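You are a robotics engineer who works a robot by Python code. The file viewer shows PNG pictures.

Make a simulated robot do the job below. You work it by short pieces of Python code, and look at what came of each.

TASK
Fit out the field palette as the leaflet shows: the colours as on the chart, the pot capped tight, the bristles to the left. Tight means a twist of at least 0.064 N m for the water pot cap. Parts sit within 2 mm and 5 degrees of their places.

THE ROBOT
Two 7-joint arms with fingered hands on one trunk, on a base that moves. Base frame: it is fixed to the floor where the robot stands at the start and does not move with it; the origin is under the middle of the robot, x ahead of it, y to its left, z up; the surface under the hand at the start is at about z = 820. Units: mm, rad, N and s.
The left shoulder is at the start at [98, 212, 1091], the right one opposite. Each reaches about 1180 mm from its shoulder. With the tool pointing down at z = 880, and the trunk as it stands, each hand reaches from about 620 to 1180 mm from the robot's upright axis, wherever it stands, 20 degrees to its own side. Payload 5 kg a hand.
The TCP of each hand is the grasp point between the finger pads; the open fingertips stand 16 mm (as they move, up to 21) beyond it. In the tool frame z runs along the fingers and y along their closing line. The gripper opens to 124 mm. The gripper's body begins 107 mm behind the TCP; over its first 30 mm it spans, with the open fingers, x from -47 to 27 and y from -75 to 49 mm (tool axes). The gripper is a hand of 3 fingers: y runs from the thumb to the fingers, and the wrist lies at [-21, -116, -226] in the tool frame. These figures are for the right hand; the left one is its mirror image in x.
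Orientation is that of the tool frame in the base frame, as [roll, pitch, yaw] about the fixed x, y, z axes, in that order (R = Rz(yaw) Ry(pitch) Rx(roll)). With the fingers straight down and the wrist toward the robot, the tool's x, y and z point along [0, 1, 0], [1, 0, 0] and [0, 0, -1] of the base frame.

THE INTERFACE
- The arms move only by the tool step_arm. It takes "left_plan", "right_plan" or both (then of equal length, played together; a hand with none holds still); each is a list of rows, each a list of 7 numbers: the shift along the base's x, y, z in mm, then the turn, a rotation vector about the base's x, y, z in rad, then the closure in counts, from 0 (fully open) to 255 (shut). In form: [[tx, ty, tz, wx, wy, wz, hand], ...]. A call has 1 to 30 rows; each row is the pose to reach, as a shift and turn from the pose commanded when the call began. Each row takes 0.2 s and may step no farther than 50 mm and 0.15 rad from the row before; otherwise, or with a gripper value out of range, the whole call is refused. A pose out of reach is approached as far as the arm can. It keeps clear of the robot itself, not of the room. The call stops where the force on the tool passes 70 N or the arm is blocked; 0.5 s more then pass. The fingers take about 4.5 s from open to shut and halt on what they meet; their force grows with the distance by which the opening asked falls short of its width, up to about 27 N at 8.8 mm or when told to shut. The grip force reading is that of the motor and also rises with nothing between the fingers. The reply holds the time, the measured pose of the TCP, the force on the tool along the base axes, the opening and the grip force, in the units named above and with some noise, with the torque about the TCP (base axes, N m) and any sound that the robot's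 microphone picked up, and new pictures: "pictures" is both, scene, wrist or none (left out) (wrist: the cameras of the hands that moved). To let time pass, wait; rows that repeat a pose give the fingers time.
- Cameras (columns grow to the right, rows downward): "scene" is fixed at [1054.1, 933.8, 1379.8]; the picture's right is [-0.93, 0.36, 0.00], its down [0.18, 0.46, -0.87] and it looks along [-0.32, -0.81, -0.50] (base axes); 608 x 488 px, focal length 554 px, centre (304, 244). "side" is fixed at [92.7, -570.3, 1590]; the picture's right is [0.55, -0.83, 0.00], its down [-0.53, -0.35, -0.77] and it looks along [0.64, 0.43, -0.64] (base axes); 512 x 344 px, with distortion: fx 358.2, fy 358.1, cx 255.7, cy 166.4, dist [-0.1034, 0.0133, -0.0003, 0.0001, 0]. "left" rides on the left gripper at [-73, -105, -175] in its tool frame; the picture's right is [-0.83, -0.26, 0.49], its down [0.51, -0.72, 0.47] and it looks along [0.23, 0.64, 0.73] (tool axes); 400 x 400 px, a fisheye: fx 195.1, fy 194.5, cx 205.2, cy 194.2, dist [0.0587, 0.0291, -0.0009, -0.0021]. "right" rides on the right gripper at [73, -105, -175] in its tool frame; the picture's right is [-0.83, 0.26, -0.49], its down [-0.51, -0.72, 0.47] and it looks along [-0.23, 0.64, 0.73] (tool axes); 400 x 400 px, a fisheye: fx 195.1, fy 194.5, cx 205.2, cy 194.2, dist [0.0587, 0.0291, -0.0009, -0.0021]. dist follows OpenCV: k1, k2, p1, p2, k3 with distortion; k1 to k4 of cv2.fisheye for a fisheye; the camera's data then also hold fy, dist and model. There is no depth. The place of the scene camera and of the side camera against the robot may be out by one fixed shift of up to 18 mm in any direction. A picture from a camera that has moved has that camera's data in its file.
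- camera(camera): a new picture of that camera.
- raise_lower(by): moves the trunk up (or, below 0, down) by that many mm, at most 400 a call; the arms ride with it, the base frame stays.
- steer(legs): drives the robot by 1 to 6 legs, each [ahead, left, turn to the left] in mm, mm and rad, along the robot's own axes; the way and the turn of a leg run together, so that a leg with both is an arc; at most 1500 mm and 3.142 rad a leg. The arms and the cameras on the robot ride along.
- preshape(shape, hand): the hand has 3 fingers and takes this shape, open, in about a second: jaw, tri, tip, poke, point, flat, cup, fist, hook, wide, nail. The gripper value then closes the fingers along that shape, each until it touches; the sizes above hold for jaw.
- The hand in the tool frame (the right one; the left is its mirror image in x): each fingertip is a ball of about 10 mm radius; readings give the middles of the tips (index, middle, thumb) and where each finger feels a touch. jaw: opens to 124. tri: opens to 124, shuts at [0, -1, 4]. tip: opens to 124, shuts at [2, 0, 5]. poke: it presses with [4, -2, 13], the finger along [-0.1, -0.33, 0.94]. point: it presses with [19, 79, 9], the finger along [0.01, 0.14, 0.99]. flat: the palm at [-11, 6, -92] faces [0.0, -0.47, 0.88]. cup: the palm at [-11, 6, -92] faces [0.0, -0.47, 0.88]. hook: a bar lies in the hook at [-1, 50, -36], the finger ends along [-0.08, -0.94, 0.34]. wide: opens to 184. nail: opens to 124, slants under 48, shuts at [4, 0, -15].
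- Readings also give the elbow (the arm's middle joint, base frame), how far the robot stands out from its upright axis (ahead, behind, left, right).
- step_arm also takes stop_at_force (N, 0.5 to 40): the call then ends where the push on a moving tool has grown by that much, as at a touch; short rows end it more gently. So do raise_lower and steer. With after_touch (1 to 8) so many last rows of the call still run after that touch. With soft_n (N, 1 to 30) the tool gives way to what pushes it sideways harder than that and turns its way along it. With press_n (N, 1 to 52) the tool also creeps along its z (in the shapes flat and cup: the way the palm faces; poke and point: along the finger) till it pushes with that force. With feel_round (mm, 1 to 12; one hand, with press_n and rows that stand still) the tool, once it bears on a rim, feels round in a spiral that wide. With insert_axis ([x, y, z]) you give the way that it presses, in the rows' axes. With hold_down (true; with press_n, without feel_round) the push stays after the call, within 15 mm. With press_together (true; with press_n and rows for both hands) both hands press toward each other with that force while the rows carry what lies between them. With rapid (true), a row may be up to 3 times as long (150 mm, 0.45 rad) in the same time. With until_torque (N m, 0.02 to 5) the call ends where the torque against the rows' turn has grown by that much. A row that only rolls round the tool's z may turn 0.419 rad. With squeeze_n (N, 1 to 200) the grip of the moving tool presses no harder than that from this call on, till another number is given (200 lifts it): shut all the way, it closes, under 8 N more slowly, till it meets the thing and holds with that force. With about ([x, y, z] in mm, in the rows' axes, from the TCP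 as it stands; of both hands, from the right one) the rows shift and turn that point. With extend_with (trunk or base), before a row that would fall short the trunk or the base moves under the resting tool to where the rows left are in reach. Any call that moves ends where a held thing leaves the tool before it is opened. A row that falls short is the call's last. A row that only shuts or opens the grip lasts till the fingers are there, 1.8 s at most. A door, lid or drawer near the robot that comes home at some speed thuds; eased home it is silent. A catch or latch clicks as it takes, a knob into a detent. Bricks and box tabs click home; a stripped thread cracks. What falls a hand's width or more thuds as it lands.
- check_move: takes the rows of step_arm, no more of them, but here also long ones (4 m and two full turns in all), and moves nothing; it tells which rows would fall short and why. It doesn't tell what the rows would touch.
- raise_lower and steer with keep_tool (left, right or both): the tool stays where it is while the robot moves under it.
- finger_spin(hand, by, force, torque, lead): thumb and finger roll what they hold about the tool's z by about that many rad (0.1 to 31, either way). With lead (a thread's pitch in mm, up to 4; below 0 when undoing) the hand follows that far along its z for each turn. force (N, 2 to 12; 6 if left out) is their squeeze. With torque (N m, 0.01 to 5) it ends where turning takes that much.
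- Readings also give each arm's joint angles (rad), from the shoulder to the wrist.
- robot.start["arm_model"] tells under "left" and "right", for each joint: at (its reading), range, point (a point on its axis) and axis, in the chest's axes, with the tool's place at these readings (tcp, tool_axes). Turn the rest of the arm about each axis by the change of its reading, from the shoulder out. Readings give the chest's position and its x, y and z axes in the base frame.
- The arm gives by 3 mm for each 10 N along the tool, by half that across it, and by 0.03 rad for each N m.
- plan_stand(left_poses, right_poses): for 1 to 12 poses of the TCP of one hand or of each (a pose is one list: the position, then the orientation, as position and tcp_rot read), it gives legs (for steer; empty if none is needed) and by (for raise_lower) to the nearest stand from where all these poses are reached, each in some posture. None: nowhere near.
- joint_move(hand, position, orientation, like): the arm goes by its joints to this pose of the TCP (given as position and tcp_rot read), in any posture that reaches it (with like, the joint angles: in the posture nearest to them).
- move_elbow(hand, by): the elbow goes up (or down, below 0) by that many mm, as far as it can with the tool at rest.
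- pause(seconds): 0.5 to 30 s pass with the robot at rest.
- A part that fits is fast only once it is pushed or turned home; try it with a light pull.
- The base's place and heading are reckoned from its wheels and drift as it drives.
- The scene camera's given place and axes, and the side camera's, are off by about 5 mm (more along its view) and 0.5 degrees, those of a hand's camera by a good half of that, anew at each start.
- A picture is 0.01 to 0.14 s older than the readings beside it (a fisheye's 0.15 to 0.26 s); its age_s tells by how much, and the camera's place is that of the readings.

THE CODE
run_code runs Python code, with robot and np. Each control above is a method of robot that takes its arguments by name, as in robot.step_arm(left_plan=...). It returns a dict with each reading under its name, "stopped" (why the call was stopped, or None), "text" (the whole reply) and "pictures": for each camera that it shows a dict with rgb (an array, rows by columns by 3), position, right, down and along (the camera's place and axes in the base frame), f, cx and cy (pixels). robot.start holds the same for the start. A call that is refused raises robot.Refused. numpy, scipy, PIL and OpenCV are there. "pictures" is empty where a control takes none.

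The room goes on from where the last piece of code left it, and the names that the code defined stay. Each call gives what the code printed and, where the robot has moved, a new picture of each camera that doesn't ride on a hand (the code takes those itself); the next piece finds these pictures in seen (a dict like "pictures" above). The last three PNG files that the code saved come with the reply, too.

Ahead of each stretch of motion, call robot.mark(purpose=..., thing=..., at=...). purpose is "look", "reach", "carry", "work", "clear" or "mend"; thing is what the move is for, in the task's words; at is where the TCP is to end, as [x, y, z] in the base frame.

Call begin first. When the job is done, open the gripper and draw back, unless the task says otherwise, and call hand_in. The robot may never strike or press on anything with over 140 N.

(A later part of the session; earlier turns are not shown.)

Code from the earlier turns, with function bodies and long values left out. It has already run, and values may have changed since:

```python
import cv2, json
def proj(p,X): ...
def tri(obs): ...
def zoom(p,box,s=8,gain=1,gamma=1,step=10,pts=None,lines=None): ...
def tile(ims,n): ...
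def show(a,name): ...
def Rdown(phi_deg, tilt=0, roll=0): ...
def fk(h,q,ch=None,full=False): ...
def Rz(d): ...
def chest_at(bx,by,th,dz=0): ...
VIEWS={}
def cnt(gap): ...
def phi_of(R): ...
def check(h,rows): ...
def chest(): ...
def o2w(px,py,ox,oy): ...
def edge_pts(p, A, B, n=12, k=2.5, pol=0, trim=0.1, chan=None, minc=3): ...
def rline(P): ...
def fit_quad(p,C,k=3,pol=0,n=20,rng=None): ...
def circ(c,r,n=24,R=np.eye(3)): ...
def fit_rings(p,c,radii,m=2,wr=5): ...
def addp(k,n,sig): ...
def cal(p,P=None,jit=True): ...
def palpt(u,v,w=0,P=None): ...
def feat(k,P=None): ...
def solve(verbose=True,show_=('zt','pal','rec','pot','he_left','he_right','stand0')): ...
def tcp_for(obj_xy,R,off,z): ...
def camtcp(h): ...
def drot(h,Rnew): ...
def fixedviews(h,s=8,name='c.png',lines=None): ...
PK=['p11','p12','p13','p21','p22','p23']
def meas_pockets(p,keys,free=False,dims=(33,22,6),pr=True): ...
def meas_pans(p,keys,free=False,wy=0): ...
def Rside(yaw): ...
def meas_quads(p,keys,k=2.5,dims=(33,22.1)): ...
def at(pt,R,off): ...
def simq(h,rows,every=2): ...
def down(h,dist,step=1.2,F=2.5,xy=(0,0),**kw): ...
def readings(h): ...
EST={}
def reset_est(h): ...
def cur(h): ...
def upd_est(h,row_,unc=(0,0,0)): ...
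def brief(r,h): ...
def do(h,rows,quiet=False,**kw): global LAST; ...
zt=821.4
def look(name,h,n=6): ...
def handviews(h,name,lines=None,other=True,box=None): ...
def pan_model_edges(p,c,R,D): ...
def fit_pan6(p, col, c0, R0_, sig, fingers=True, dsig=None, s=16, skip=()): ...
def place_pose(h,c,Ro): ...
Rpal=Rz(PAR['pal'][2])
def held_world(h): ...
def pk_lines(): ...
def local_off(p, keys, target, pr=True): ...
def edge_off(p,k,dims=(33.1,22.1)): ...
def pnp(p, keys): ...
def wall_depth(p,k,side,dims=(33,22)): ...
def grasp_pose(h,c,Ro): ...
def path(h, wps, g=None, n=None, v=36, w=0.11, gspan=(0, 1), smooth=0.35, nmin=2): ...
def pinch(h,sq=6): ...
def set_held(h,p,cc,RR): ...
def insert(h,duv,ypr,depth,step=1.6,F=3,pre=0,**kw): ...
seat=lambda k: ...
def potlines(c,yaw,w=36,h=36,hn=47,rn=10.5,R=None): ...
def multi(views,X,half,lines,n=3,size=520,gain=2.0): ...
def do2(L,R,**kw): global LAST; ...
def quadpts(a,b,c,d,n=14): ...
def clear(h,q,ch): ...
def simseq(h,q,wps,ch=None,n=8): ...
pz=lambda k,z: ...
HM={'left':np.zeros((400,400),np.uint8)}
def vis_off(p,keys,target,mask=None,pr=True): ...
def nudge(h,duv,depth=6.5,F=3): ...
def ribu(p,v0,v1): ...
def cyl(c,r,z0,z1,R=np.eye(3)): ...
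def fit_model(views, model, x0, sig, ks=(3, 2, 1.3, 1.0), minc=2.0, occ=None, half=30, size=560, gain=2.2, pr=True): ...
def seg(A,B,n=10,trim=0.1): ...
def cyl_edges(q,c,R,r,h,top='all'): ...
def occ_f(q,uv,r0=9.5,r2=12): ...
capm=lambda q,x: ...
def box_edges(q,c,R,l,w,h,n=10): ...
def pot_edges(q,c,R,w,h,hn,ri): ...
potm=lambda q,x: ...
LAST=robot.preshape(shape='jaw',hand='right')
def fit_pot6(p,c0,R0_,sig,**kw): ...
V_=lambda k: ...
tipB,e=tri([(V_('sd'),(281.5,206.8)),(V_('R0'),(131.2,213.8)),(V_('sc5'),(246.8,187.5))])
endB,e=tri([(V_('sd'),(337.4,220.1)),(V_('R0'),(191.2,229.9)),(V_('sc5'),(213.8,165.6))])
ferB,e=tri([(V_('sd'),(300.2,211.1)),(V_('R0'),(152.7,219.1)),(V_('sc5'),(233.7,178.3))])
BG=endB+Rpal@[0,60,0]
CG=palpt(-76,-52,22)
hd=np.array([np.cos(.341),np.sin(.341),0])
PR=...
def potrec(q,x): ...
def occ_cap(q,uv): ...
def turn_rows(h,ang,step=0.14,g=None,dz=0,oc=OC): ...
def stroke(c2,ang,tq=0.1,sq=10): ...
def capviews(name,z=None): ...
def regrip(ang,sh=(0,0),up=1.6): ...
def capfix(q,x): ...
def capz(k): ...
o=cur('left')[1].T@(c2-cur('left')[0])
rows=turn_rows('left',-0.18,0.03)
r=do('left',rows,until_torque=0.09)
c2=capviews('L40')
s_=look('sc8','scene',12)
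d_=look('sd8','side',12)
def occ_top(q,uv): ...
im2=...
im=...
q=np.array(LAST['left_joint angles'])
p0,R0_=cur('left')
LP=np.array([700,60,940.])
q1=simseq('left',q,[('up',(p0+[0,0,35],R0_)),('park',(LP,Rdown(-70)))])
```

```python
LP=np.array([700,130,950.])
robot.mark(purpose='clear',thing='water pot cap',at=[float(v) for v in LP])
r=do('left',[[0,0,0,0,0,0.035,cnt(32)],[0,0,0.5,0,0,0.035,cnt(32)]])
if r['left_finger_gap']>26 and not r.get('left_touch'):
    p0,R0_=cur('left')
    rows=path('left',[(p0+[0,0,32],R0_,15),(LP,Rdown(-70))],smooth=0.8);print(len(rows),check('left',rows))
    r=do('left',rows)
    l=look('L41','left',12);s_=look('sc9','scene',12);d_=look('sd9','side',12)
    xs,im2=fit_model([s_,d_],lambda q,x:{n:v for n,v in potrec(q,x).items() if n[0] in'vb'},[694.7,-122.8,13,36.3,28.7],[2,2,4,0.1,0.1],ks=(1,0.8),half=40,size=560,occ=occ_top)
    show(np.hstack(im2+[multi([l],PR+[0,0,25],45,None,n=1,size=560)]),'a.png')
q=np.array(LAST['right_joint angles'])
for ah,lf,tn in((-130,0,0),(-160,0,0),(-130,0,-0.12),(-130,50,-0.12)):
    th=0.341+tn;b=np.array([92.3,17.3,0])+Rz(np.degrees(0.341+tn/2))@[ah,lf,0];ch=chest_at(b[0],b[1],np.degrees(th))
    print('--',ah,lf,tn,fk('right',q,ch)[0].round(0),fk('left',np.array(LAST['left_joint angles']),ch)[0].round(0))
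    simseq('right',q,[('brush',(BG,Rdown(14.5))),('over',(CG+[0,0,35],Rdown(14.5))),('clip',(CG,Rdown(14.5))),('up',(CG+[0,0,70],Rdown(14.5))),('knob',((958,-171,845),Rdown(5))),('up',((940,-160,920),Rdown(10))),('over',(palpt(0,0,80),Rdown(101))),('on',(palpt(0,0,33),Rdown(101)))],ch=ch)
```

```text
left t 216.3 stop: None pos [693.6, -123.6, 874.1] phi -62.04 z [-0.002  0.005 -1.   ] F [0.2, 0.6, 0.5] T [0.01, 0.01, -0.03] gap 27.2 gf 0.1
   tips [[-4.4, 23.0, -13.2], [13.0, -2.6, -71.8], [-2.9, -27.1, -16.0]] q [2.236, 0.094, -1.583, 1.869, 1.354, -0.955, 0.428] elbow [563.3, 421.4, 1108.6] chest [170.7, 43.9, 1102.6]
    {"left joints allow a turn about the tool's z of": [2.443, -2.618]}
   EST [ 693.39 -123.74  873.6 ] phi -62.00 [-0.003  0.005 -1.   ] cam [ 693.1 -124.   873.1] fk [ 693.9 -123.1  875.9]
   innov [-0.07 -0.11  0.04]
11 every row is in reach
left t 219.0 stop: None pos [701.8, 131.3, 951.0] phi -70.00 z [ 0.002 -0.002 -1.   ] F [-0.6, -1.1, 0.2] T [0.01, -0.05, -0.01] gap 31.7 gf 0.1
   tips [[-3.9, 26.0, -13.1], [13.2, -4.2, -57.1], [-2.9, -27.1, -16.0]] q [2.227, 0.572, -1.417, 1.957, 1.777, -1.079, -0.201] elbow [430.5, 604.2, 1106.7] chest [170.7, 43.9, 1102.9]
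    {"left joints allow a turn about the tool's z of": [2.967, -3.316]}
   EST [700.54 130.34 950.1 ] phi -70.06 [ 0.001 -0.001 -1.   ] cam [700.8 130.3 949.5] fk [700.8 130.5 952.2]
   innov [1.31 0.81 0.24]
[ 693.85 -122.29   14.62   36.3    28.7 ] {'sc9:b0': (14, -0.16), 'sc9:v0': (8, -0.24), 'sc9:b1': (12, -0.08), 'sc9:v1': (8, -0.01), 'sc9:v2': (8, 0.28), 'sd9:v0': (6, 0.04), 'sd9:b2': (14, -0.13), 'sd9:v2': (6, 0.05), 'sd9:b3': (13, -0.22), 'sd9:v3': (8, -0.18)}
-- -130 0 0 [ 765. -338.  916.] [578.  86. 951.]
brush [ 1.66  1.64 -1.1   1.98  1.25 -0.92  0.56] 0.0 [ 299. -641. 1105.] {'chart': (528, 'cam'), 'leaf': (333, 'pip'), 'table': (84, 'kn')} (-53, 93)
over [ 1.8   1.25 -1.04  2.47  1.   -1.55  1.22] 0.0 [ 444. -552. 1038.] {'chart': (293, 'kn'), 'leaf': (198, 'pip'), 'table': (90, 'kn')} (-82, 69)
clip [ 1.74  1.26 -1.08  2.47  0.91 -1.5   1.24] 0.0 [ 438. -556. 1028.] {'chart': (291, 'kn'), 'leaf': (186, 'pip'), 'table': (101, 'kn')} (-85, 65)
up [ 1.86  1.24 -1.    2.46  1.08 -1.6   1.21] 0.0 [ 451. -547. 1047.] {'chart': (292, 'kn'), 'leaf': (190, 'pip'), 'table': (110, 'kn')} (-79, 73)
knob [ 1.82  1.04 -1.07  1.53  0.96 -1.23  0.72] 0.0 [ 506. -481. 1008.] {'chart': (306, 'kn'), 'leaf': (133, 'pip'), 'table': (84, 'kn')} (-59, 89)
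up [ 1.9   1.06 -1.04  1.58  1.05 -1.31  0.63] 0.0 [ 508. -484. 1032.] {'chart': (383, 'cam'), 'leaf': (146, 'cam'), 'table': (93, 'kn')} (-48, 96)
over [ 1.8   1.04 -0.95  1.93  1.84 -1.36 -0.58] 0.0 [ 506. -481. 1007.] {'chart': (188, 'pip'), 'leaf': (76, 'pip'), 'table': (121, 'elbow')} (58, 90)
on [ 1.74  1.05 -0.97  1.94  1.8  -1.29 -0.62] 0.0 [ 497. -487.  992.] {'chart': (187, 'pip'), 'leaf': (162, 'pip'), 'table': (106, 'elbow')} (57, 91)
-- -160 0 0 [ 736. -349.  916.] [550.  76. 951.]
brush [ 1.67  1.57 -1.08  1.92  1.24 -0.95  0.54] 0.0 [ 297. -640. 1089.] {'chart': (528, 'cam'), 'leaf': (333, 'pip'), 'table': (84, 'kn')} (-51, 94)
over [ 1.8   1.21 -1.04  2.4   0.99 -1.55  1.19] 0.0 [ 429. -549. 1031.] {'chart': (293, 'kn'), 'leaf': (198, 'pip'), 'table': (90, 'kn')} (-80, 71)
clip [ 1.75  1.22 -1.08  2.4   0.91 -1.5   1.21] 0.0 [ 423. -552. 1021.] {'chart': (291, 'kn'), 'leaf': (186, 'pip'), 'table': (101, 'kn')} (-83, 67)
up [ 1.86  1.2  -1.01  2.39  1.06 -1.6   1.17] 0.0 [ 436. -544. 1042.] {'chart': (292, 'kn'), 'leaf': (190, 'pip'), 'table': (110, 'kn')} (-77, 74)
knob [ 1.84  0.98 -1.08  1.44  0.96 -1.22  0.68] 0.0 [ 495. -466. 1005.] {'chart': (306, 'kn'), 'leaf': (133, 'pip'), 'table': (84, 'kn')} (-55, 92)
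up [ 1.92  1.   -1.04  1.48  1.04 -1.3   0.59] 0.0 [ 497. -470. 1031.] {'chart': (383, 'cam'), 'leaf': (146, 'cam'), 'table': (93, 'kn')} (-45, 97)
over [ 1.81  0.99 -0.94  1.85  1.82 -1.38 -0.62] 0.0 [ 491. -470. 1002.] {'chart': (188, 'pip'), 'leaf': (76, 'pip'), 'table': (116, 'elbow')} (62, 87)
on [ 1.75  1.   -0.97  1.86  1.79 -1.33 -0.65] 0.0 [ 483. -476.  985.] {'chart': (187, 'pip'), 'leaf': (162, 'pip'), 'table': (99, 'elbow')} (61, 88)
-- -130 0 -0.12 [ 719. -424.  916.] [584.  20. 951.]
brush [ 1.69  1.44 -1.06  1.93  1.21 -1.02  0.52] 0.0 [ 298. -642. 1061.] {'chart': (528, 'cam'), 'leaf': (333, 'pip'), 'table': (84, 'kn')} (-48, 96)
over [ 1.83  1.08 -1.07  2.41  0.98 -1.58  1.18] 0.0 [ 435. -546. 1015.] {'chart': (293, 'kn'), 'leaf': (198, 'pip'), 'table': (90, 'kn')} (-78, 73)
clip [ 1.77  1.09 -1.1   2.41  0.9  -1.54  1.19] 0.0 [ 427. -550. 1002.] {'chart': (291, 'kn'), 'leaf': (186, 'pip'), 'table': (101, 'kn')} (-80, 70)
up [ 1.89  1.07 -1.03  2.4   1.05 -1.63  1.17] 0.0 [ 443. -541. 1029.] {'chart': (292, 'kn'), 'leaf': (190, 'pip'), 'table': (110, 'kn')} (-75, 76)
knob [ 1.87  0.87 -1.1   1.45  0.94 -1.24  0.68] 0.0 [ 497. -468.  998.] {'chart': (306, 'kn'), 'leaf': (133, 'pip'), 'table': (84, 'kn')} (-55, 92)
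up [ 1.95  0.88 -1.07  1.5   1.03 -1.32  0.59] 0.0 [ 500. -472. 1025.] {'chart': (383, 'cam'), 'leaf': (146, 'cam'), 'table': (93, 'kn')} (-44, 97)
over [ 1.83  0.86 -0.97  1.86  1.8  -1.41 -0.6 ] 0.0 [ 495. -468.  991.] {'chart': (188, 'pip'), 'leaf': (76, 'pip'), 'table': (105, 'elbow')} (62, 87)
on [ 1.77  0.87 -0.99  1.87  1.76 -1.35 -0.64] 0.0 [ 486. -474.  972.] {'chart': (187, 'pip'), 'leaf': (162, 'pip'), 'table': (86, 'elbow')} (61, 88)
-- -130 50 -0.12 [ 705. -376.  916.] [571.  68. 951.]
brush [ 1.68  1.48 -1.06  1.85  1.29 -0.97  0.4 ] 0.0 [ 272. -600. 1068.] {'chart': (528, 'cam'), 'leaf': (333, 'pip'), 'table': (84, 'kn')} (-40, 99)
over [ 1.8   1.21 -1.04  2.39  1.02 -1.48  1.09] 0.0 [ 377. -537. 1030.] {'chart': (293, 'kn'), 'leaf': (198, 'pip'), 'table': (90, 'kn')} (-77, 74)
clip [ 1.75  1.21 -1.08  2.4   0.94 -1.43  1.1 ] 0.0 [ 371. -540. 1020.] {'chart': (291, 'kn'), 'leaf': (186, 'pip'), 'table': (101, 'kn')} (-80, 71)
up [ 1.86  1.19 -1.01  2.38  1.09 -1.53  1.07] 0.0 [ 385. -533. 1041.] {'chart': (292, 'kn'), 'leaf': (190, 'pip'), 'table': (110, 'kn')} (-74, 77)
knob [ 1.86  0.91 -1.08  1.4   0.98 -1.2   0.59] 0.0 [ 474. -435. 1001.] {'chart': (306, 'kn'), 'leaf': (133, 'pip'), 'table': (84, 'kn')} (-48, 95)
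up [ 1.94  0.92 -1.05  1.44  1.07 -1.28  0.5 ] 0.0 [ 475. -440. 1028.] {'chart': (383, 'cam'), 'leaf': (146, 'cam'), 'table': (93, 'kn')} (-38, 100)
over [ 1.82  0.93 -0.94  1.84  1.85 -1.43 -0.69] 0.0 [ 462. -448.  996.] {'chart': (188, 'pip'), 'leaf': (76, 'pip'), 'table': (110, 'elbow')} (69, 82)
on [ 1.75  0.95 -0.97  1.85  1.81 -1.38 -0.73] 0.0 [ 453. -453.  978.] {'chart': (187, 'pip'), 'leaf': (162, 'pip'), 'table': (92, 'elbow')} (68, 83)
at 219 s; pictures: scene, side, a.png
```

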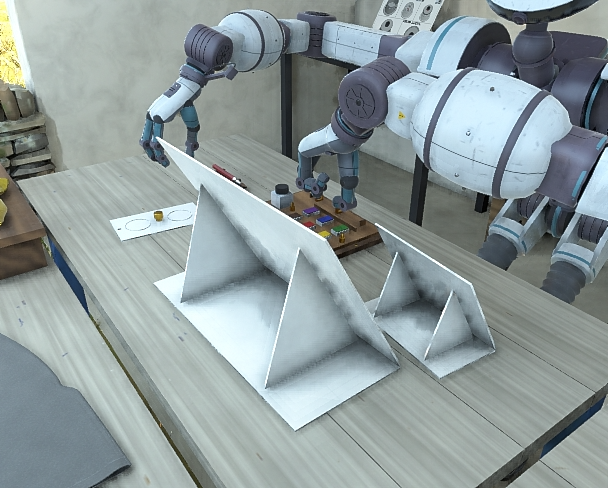

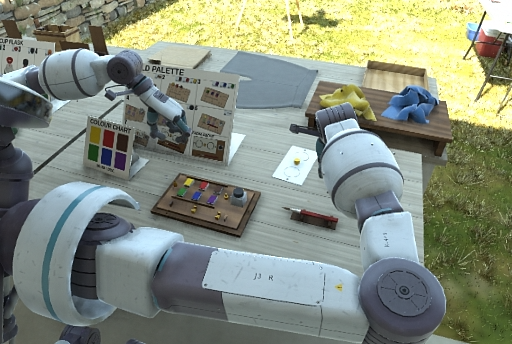

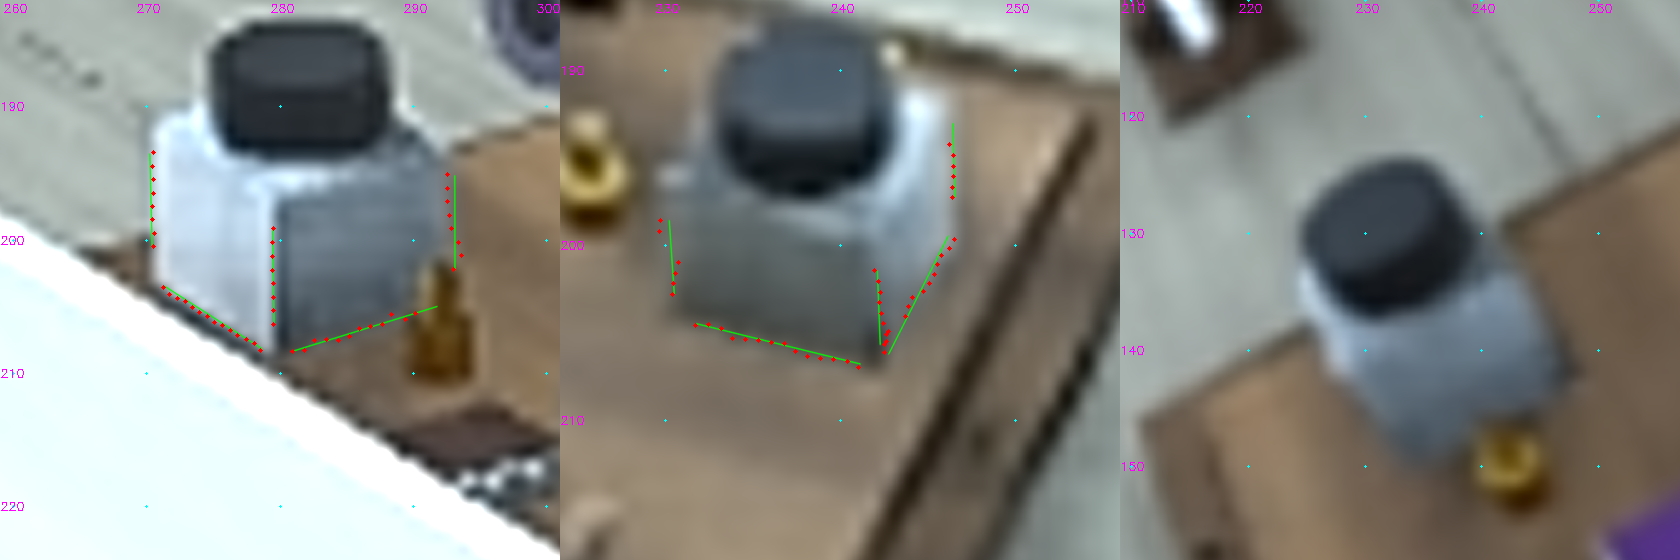

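```python
o=look('R47','right',12)
robot.mark(purpose='reach',thing='brush',at=[float(v) for v in BG])
LAST=robot.steer(legs=[[-155,50,0]]);print(LAST['text'])
STAND=2;reset_est('left');reset_est('right')
CHM,CHR=chest()
o=look('R48','right',12);l=look('L42','left',12)
L=sum([seat(k) for k in PK],[])+[[tipB,endB]]
show(np.hstack([zoom(cal(o),(0,60,300,360),2.8,1.9,step=0,lines=L),zoom(cal(l),(100,60,400,360),2.8,1.9,step=0,lines=L)]),'a.png')
show(multi([o],BG+Rpal@[0,20,0],90,[[tipB,endB]],n=1,size=1100,gain=1.9),'b.png')
```

```text
clock: 221.1
left_position: [542.4, 127.2, 950.7]
left_tcp_rot: [3.141, -0.001, 0.348]
left_wrist_force: [0.3, 0.5, -0.8]
left_torque: [0.01, -0.02, -0.03]
left_finger_gap: 31.7
left_gripper_force: 0.1
left_shape: nail
left_fingertips: [[-3.9, 26.0, -13.1], [13.2, -4.2, -57.1], [-2.9, -27.1, -16.0]]
left_joint angles: [2.229, 0.571, -1.419, 1.955, 1.777, -1.08, -0.199]
left_elbow: [271.6, 603.4, 1110.2]
right_position: [729.9, -297.9, 914.4]
right_tcp_rot: [-3.141, -0.01, 1.826]
right_wrist_force: [0.4, -0.3, 0.4]
right_torque: [0.01, 0.0, 0.0]
right_finger_gap: 41.0
right_gripper_force: 0.1
right_shape: jaw
right_fingertips: [[9.1, 29.9, 5.0], [-16.2, 30.8, 5.0], [0.7, -31.9, 3.9]]
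right_joint angles: [1.728, 1.649, -1.018, 1.984, 1.346, -1.049, 0.511]
right_elbow: [260.9, -603.0, 1108.6]
trunk travel left (down, up): [-279.0, 284.0]
robot x, y, heading: [-67.0, 12.6, 0.345]
stands out: [722.0, 296.0, 519.0, 767.0]
chest position: [9.9, 40.2, 1101.5]
chest axes: [[0.7612, 0.2746, -0.5875], [-0.3393, 0.9407, 0.0002], [0.5527, 0.1992, 0.8092]]
at 221 s; pictures: scene, side, a.png, b.png
```

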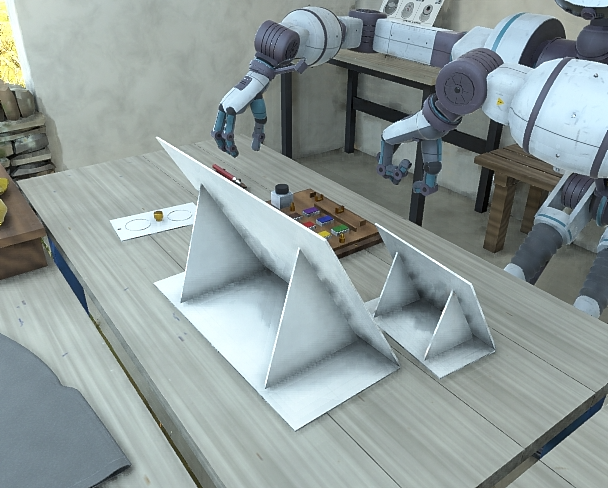

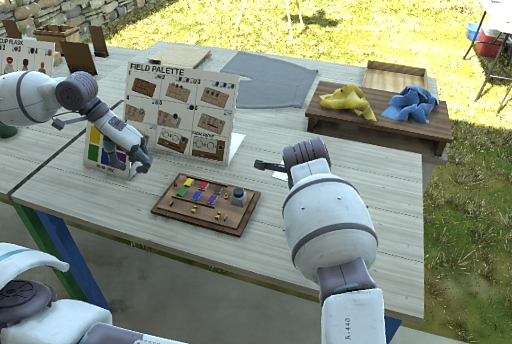

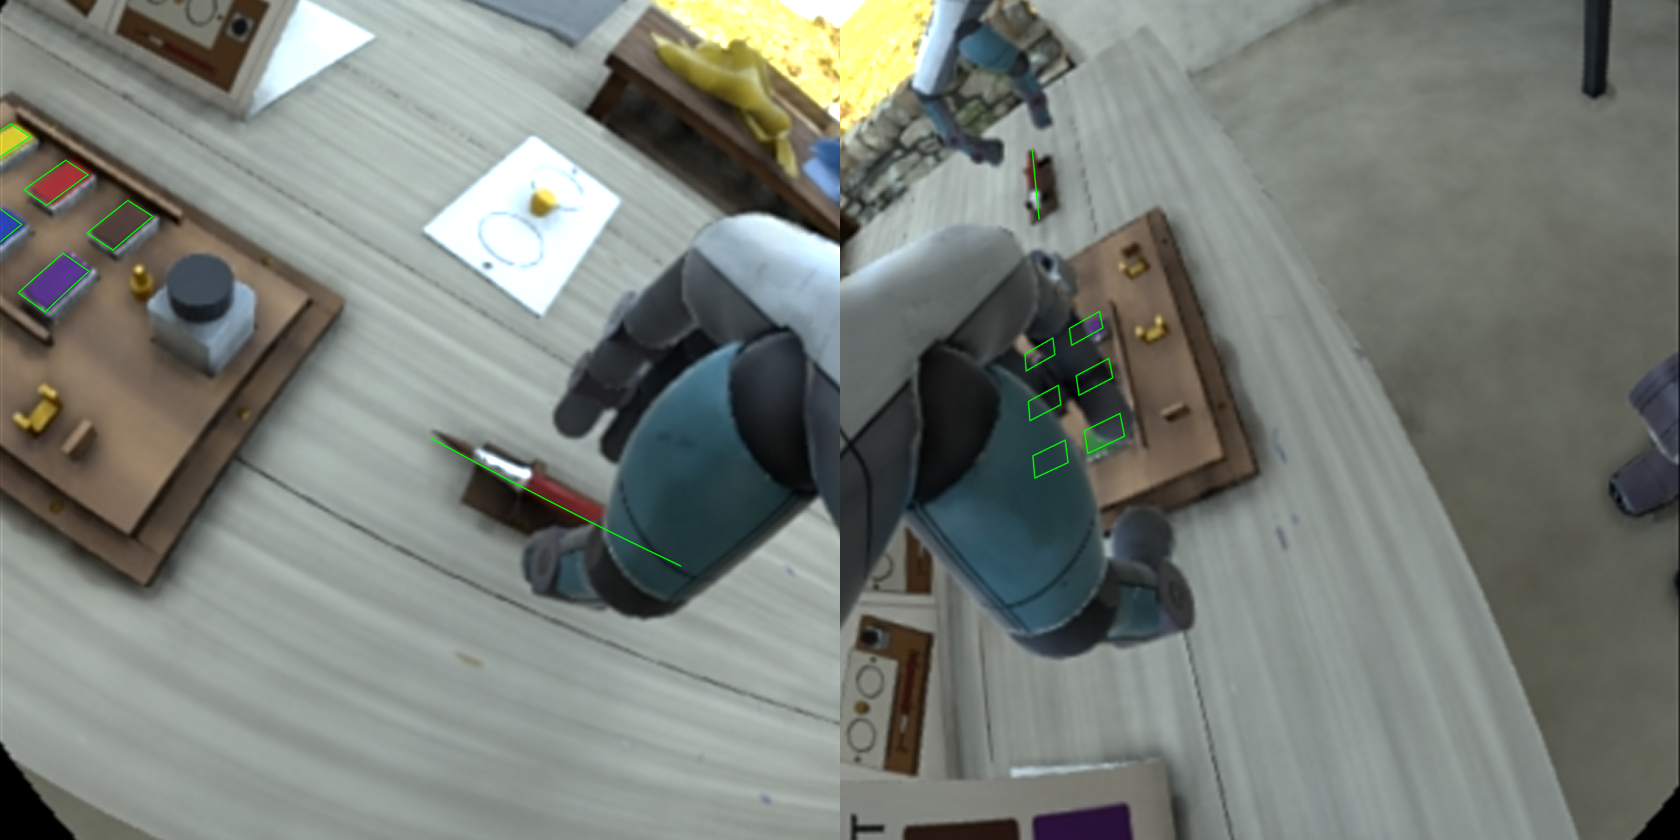

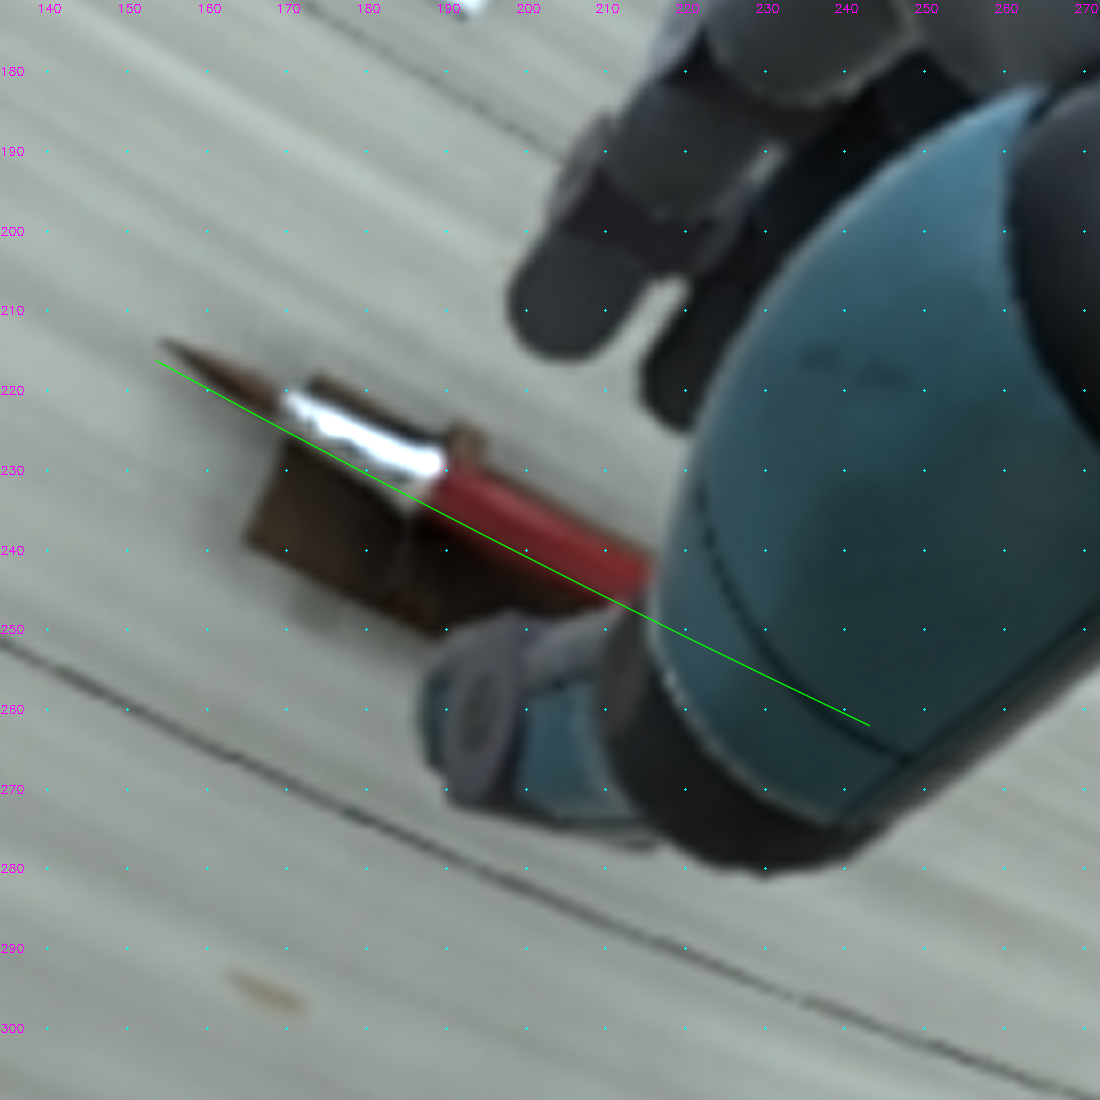

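```python
def porth(p,u0,u1,v0,v1,w=0,s=3,gain=2.0,grid=20):
    q=cal(p);U,Vv=np.meshgrid(np.arange(u1,u0,-1/s),np.arange(v1,v0,-1/s),indexing='ij')
    X=palpt(0,0,w)+np.stack([U,Vv,0*U],-1)@Rpal.T;uv=proj(q,X.reshape(-1,3)).reshape(*U.shape,2).astype(np.float32)
    im=np.clip(cv2.remap(q['rgb'].astype(np.float32),uv[...,0],uv[...,1],cv2.INTER_CUBIC)*gain,0,255).astype(np.uint8).copy()
    for u in np.arange(np.ceil(u0/grid)*grid,u1,grid):
        cv2.putText(im,str(int(u)),(0,int((u1-u)*s)+4),0,0.4,(255,0,255),1)
        for v in np.arange(np.ceil(v0/grid)*grid,v1,grid): cv2.circle(im,(int(round((v1-v)*s)),int(round((u1-u)*s))),1,(0,255,255),-1)
    for v in np.arange(np.ceil(v0/grid)*grid,v1,grid): cv2.putText(im,str(int(v)),(int((v1-v)*s)-12,12),0,0.4,(255,0,255),1)
    cv2.putText(im,p['name'],(40,30),0,0.5,(0,255,0),1)
    return im
show(tile([porth(VIEWS[k],-125,90,-180,125,s=2.7) for k in('R3','R45','L41','L21','R48','L42')],2),'a.png')
kn=np.array([958,-171,zt])
show(multi([VIEWS['R47'],VIEWS['R48']],kn,110,[np.array([feat('pl%d'%(i%4)) for i in range(5)])],n=2,size=850,gain=1.15),'b.png')
```

```text
at 221 s; pictures: a.png, b.png
```

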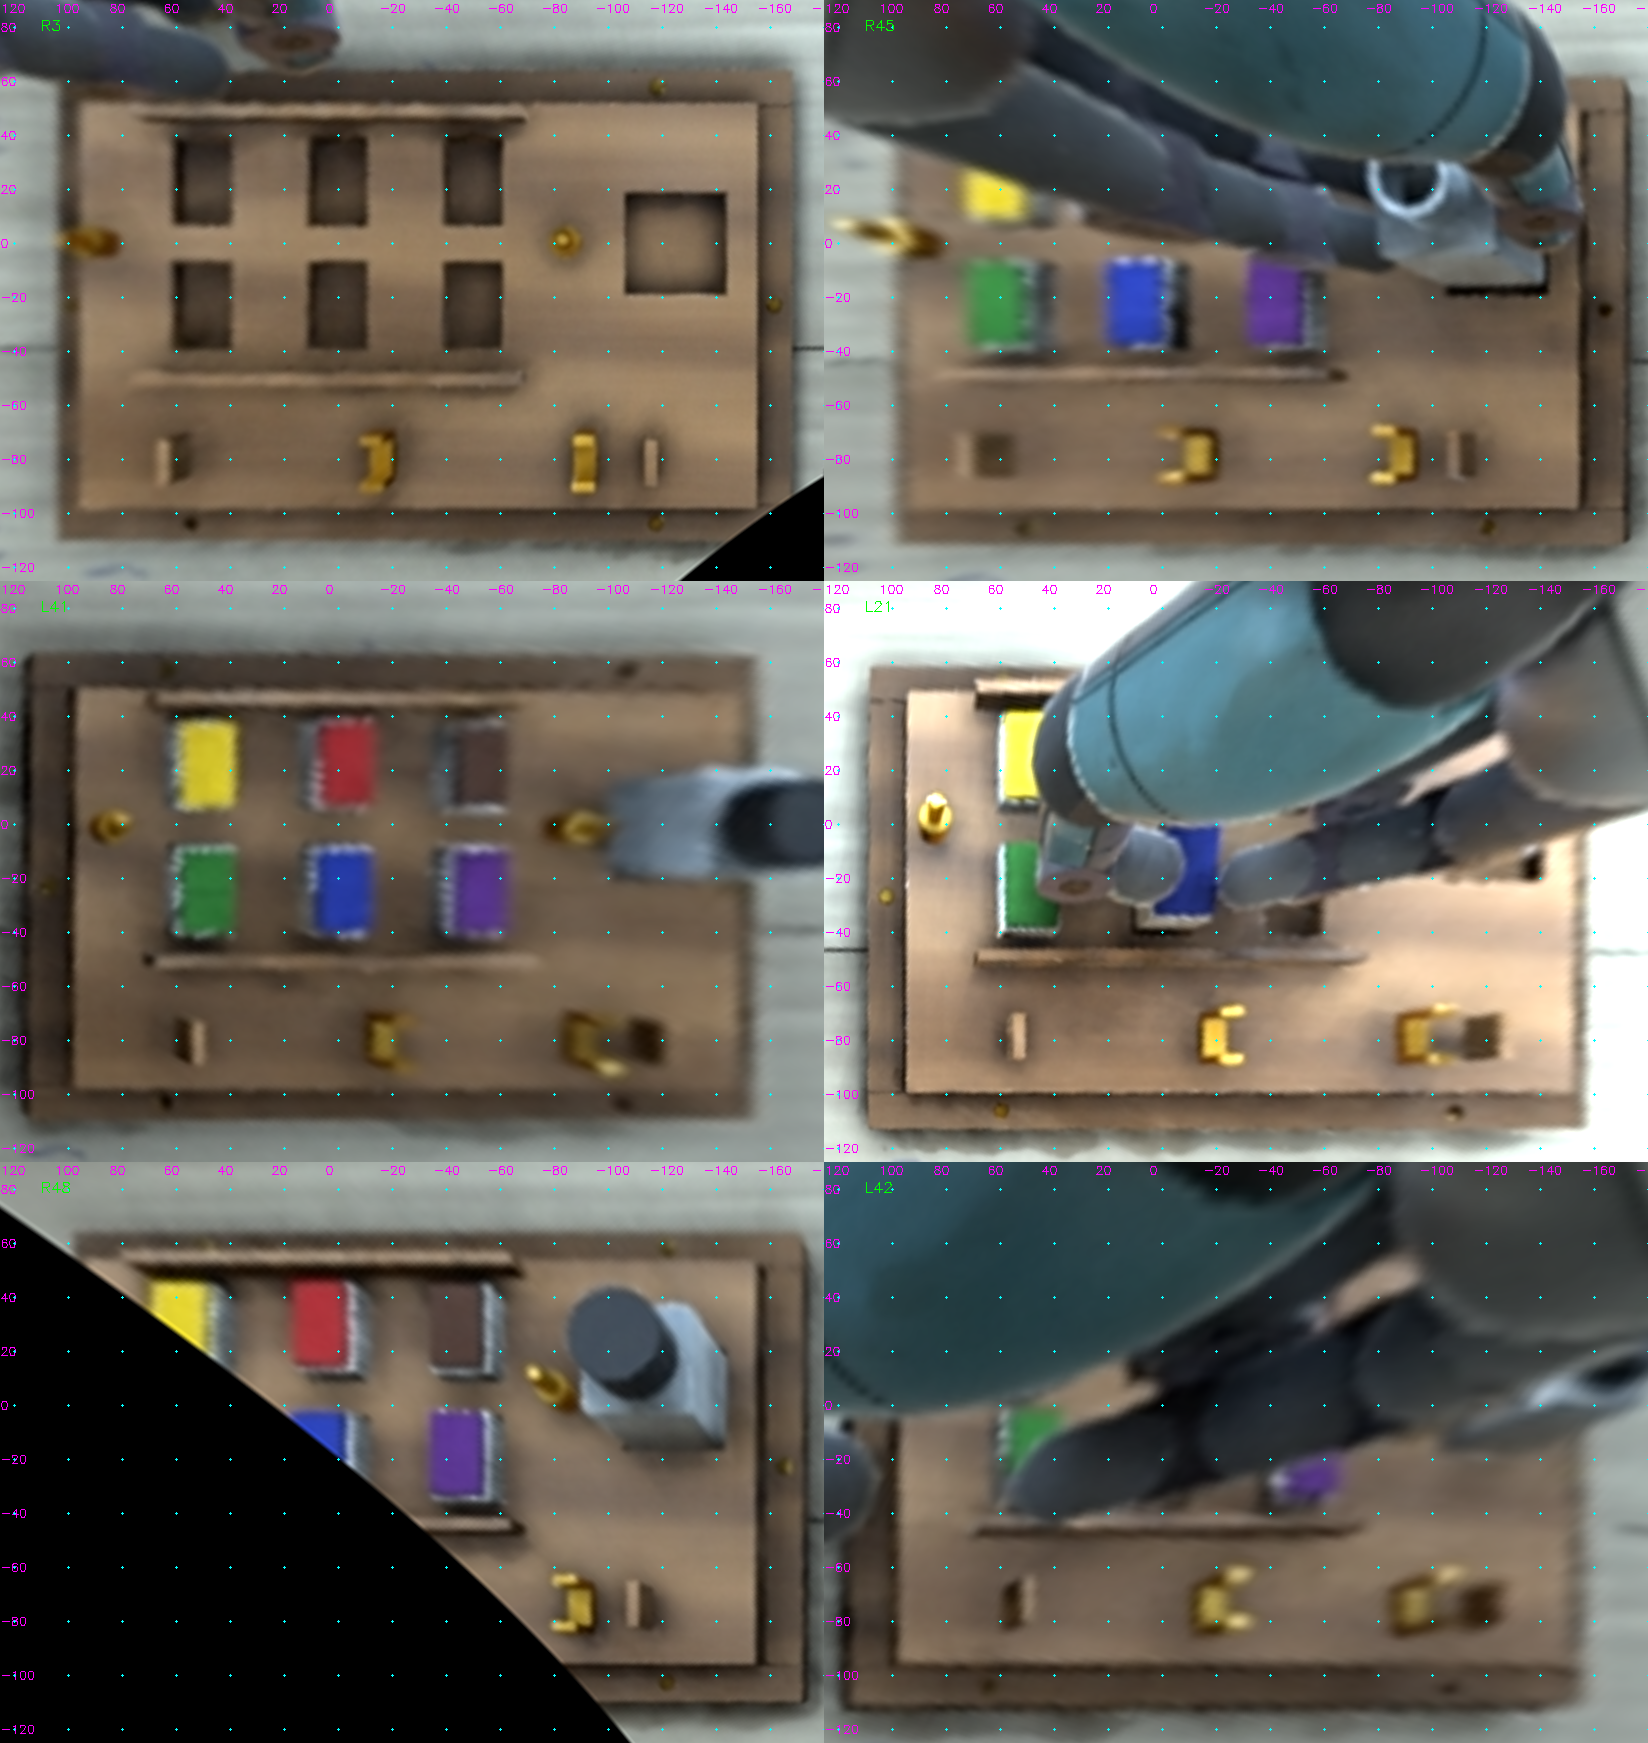

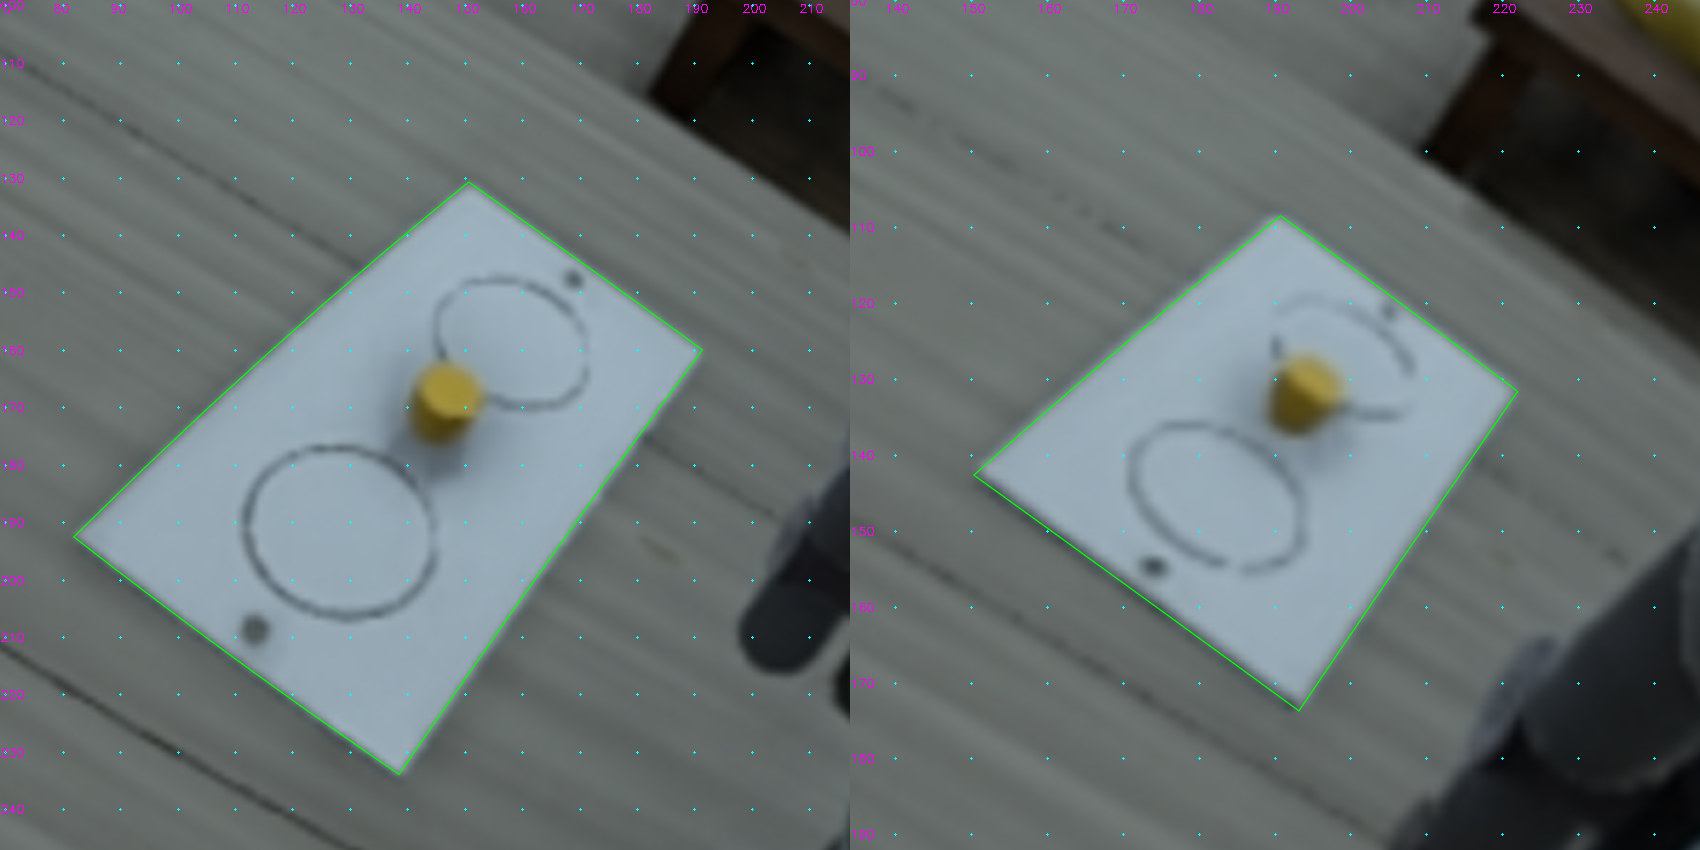

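```python
def slab(q,x):
    un,uf,vl,vr=x
    return {'near':(seg(palpt(un,vl),palpt(un,vr),40,0.04),0),'right':(seg(palpt(un,vr),palpt(uf,vr),24,0.05),0),'far':(seg(palpt(uf,vr),palpt(uf,-80),14,0.06),0),'left':(seg(palpt(un,vl),palpt(-15,vl),14,0.06),0)}
xsl,_=fit_model([VIEWS['R3']],slab,[-98,52,96,-154.5],[2]*4,ks=(1.5,1))
def slabT(names):
    def m(q,x):
        c=palpt(-40,-60);return {n:((X-c)@Rz(x[2]).T+c+Rpal@[x[0],x[1],0],0) for n,(X,_) in slab(q,xsl).items() if n in names}
    return m
def occ_hand(q,uv):
    i=np.clip(uv.round().astype(int),0,399);return (HM[q['hand']][i[:,1],i[:,0]]>0)|(uv.min(1)<3)|(uv.max(1)>396)
for k,nm,x0 in(('R45',('near','right'),0),('L41',('near','far','left'),0),('L21',('near','left'),0),('R48',('near','right','far'),2.3),('L42',('near','left'),2.5)):
    fit_model([VIEWS[k]],slabT(nm),[x0,0,0],[3,3,0.5],ks=(1.5,1),occ=occ_hand)
ims=[]
for v in(-16,-92):
    ims.append(multi([VIEWS[k] for k in(('R5','R4','L26','L21') if v>-50 else('R3','R48','L26','R45'))],palpt(-78,v,8),22,None,n=4,size=430,gain=2.2))
show(np.vstack(ims),'a.png')
```

```text
[ -98.08   52.01   95.6  -155.25] {'R3:near': (40, 0.0), 'R3:right': (24, -0.0), 'R3:far': (14, 0.01), 'R3:left': (14, 0.0)}
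[-0.05  0.86  0.14] {'R45:near': (40, 0.01), 'R45:right': (16, 0.0)}
[-0.09  2.09 -0.05] {'L41:near': (40, -0.01), 'L41:left': (14, -0.0)}
[-1.13 -0.93  0.04] {'L21:near': (40, 0.02), 'L21:left': (14, -0.03)}
[ 2.23  0.48 -0.08] {'R48:near': (8, 0.18), 'R48:right': (24, 0.02), 'R48:far': (14, 0.22)}
[2.6  1.95 0.02] {'L42:near': (40, 0.0), 'L42:left': (4, -0.03)}
at 221 s; pictures: a.png
```

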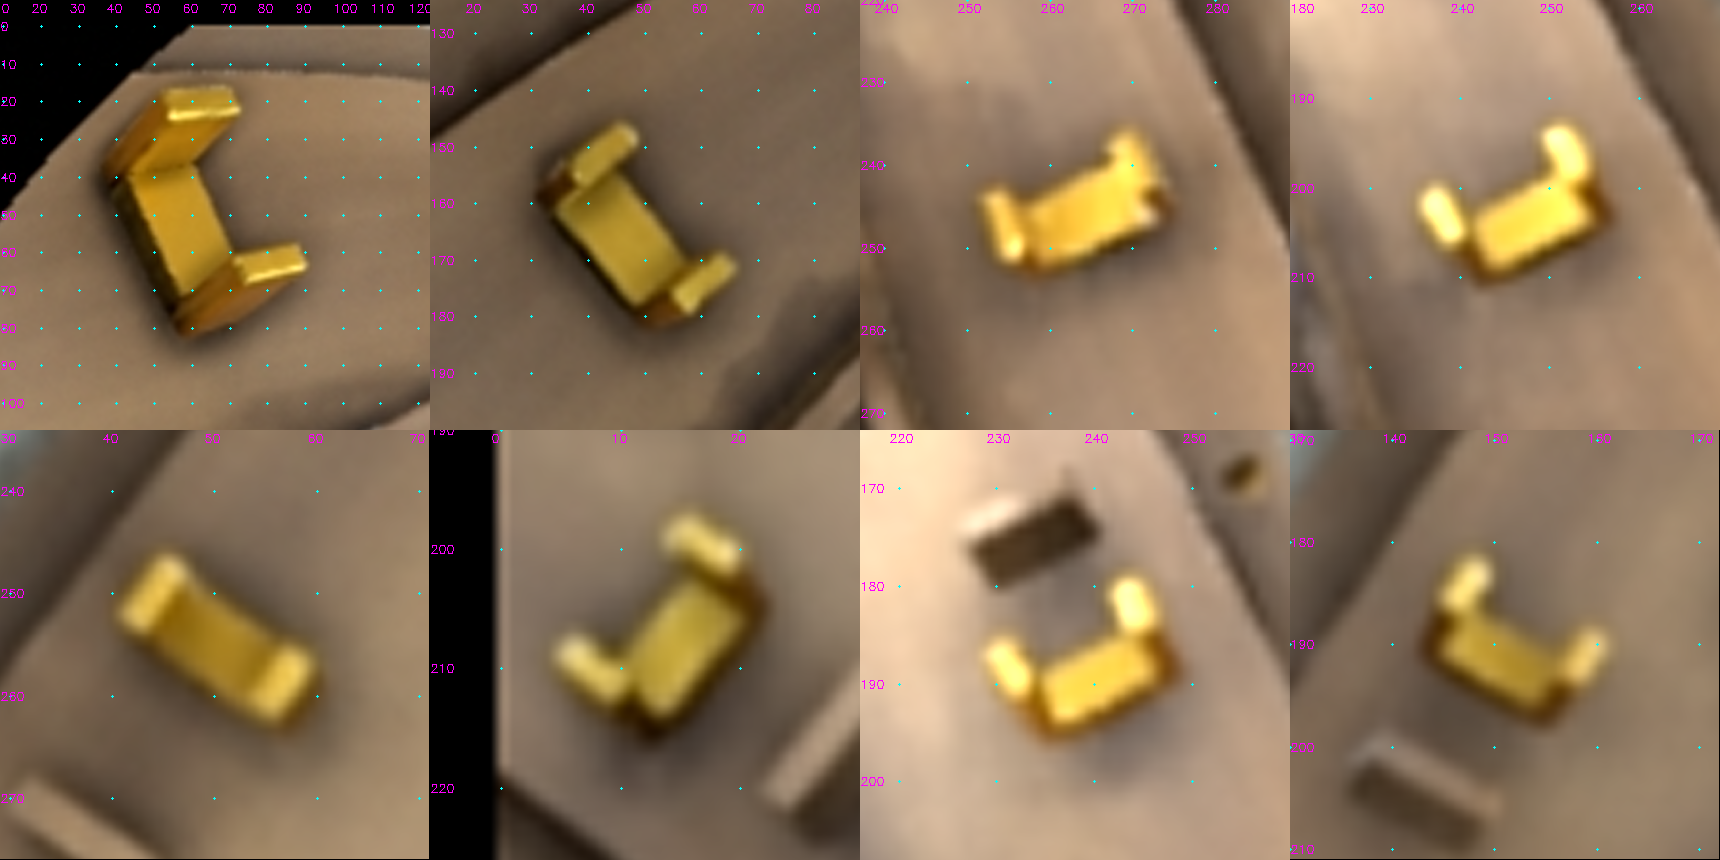

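```python
OFF2=Rpal@np.array([2.45,-0.2,0])
_readings=readings
def readings(h):
    p,R=_readings(h);return p-OFF2,R
for h in('left','right'): EST[h][0]=EST[h][0]-OFF2
o=look('R48','right',12);l=look('L42','left',12)
puv=lambda X:(Rpal.T@(np.array(X)-palpt(0,0))).round(1)
obs={'An':[('R5',(63,20.5)),('R4',(43,151)),('L26',(271,241.5)),('L21',(252,196))],
'Af':[('R5',(82,63.5)),('R4',(60.5,174)),('L26',(254.5,247.3)),('L21',(238,202.8))],
'A0':[('R5',(57.5,53)),('R4',(46,166.3)),('L26',(263.5,246.5)),('L21',(248,203.7))],
'Bn':[('R3',(44,250)),('R48',(7.5,210.5)),('L26',(244.2,182)),('R45',(147.3,184.7))],
'Bf':[('R3',(56.5,259)),('R48',(16.7,199.5)),('L26',(231.2,188.5)),('R45',(158.7,191.3))],
'B0':[('R3',(50.5,254.7)),('R48',(15,208.3)),('L26',(240.5,190)),('R45',(150.7,192.5))]}
for k,v in obs.items():
    X,e=tri([(V_(n),uv) for n,uv in v]);print(k,puv(X),np.array(e).tolist())
def stopm(q,x):
    E=box_edges(q,palpt(x[0],x[1]),Rpal,x[2],x[3],x[4],6);return {n:v for n,v in E.items() if n in('t1','t3','b1','b3') or n[0]=='v'}
xa,i1=fit_model([VIEWS[k] for k in('R3','R4','L21','L41')],stopm,[-79,56,17,4,14],[2,3,2,1,4],ks=(2,1.3,1),half=20,size=420)
xb,i2=fit_model([VIEWS[k] for k in('R3','R48','L26','R45')],stopm,[-79,-114,17,4,14],[2,3,2,1,4],ks=(2,1.3,1),half=20,size=420)
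show(tile(i1+i2,4),'a.png')
vs=['R48','R45','R31','L41','L26','L35']
show(multi([VIEWS[k] for k in vs],ferB+Rpal@[0,5,0],70,[[tipB,endB]],n=3,size=580,gain=1.7),'b.png')
```

```text
An [-86.9 -16.6  12.9] [[-0.4, 0.7], [-0.2, -1.8], [-0.3, -1.1], [-0.4, 1.0]]
Af [-70.4 -17.3  13.5] [[-1.3, -0.4], [-0.3, -1.7], [-0.5, -0.5], [-0.6, 0.7]]
A0 [-78.6 -17.3   3.6] [[-0.2, 1.9], [-0.1, -1.6], [0.7, -0.5], [-0.9, 0.3]]
Bn [-86.3 -91.3  12.4] [[0.2, -0.3], [0.0, 0.0], [-0.4, 0.1], [-0.4, -0.0]]
Bf [-69.9 -91.4  12.8] [[0.3, -0.6], [0.1, 0.3], [-0.5, -0.1], [-0.2, 0.1]]
B0 [-78.4 -91.3   2.5] [[1.4, 1.0], [-0.5, 0.5], [-0.2, -0.4], [-0.5, -0.7]]
[-78.04  55.62  15.85   3.75  12.27] {'R3:v0': (3, -0.74), 'R3:t1': (6, -0.28), 'R3:v1': (3, 0.06), 'R3:t3': (6, 0.09), 'R3:b3': (6, 0.45), 'R3:v3': (4, -0.03), 'R4:v0': (4, -0.04), 'R4:t1': (6, 0.04), 'R4:t3': (6, -0.18), 'R4:b3': (6, 0.4), 'R4:v3': (4, -0.11), 'L21:t1': (6, -0.1), 'L21:b1': (4, 0.21), 'L21:v2': (2, -0.54), 'L21:t3': (6, -0.19), 'L41:v0': (1, -0.76), 'L41:t1': (4, 0.49), 'L41:v1': (1, -0.26), 'L41:v2': (3, -0.02)}
[ -78.29 -114.64   15.71    4.03   11.34] {'R3:v0': (1, -0.64), 'R3:t1': (6, 0.67), 'R3:v1': (2, 0.02), 'R3:t3': (5, -0.86), 'R48:v0': (4, -0.33), 'R48:t1': (6, 0.0), 'R48:v2': (2, -0.89), 'R48:t3': (6, -0.1), 'R48:b3': (4, -0.44), 'R48:v3': (4, 0.11), 'L26:t1': (6, -0.24), 'L26:b1': (6, -0.06), 'L26:v1': (4, -0.25), 'L26:v2': (4, 0.02), 'L26:t3': (4, 0.05), 'R45:v0': (4, -0.01), 'R45:t1': (6, -0.2), 'R45:t3': (6, 0.11), 'R45:b3': (6, 0.16), 'R45:v3': (4, -0.07)}
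at 221 s; pictures: a.png, b.png
```

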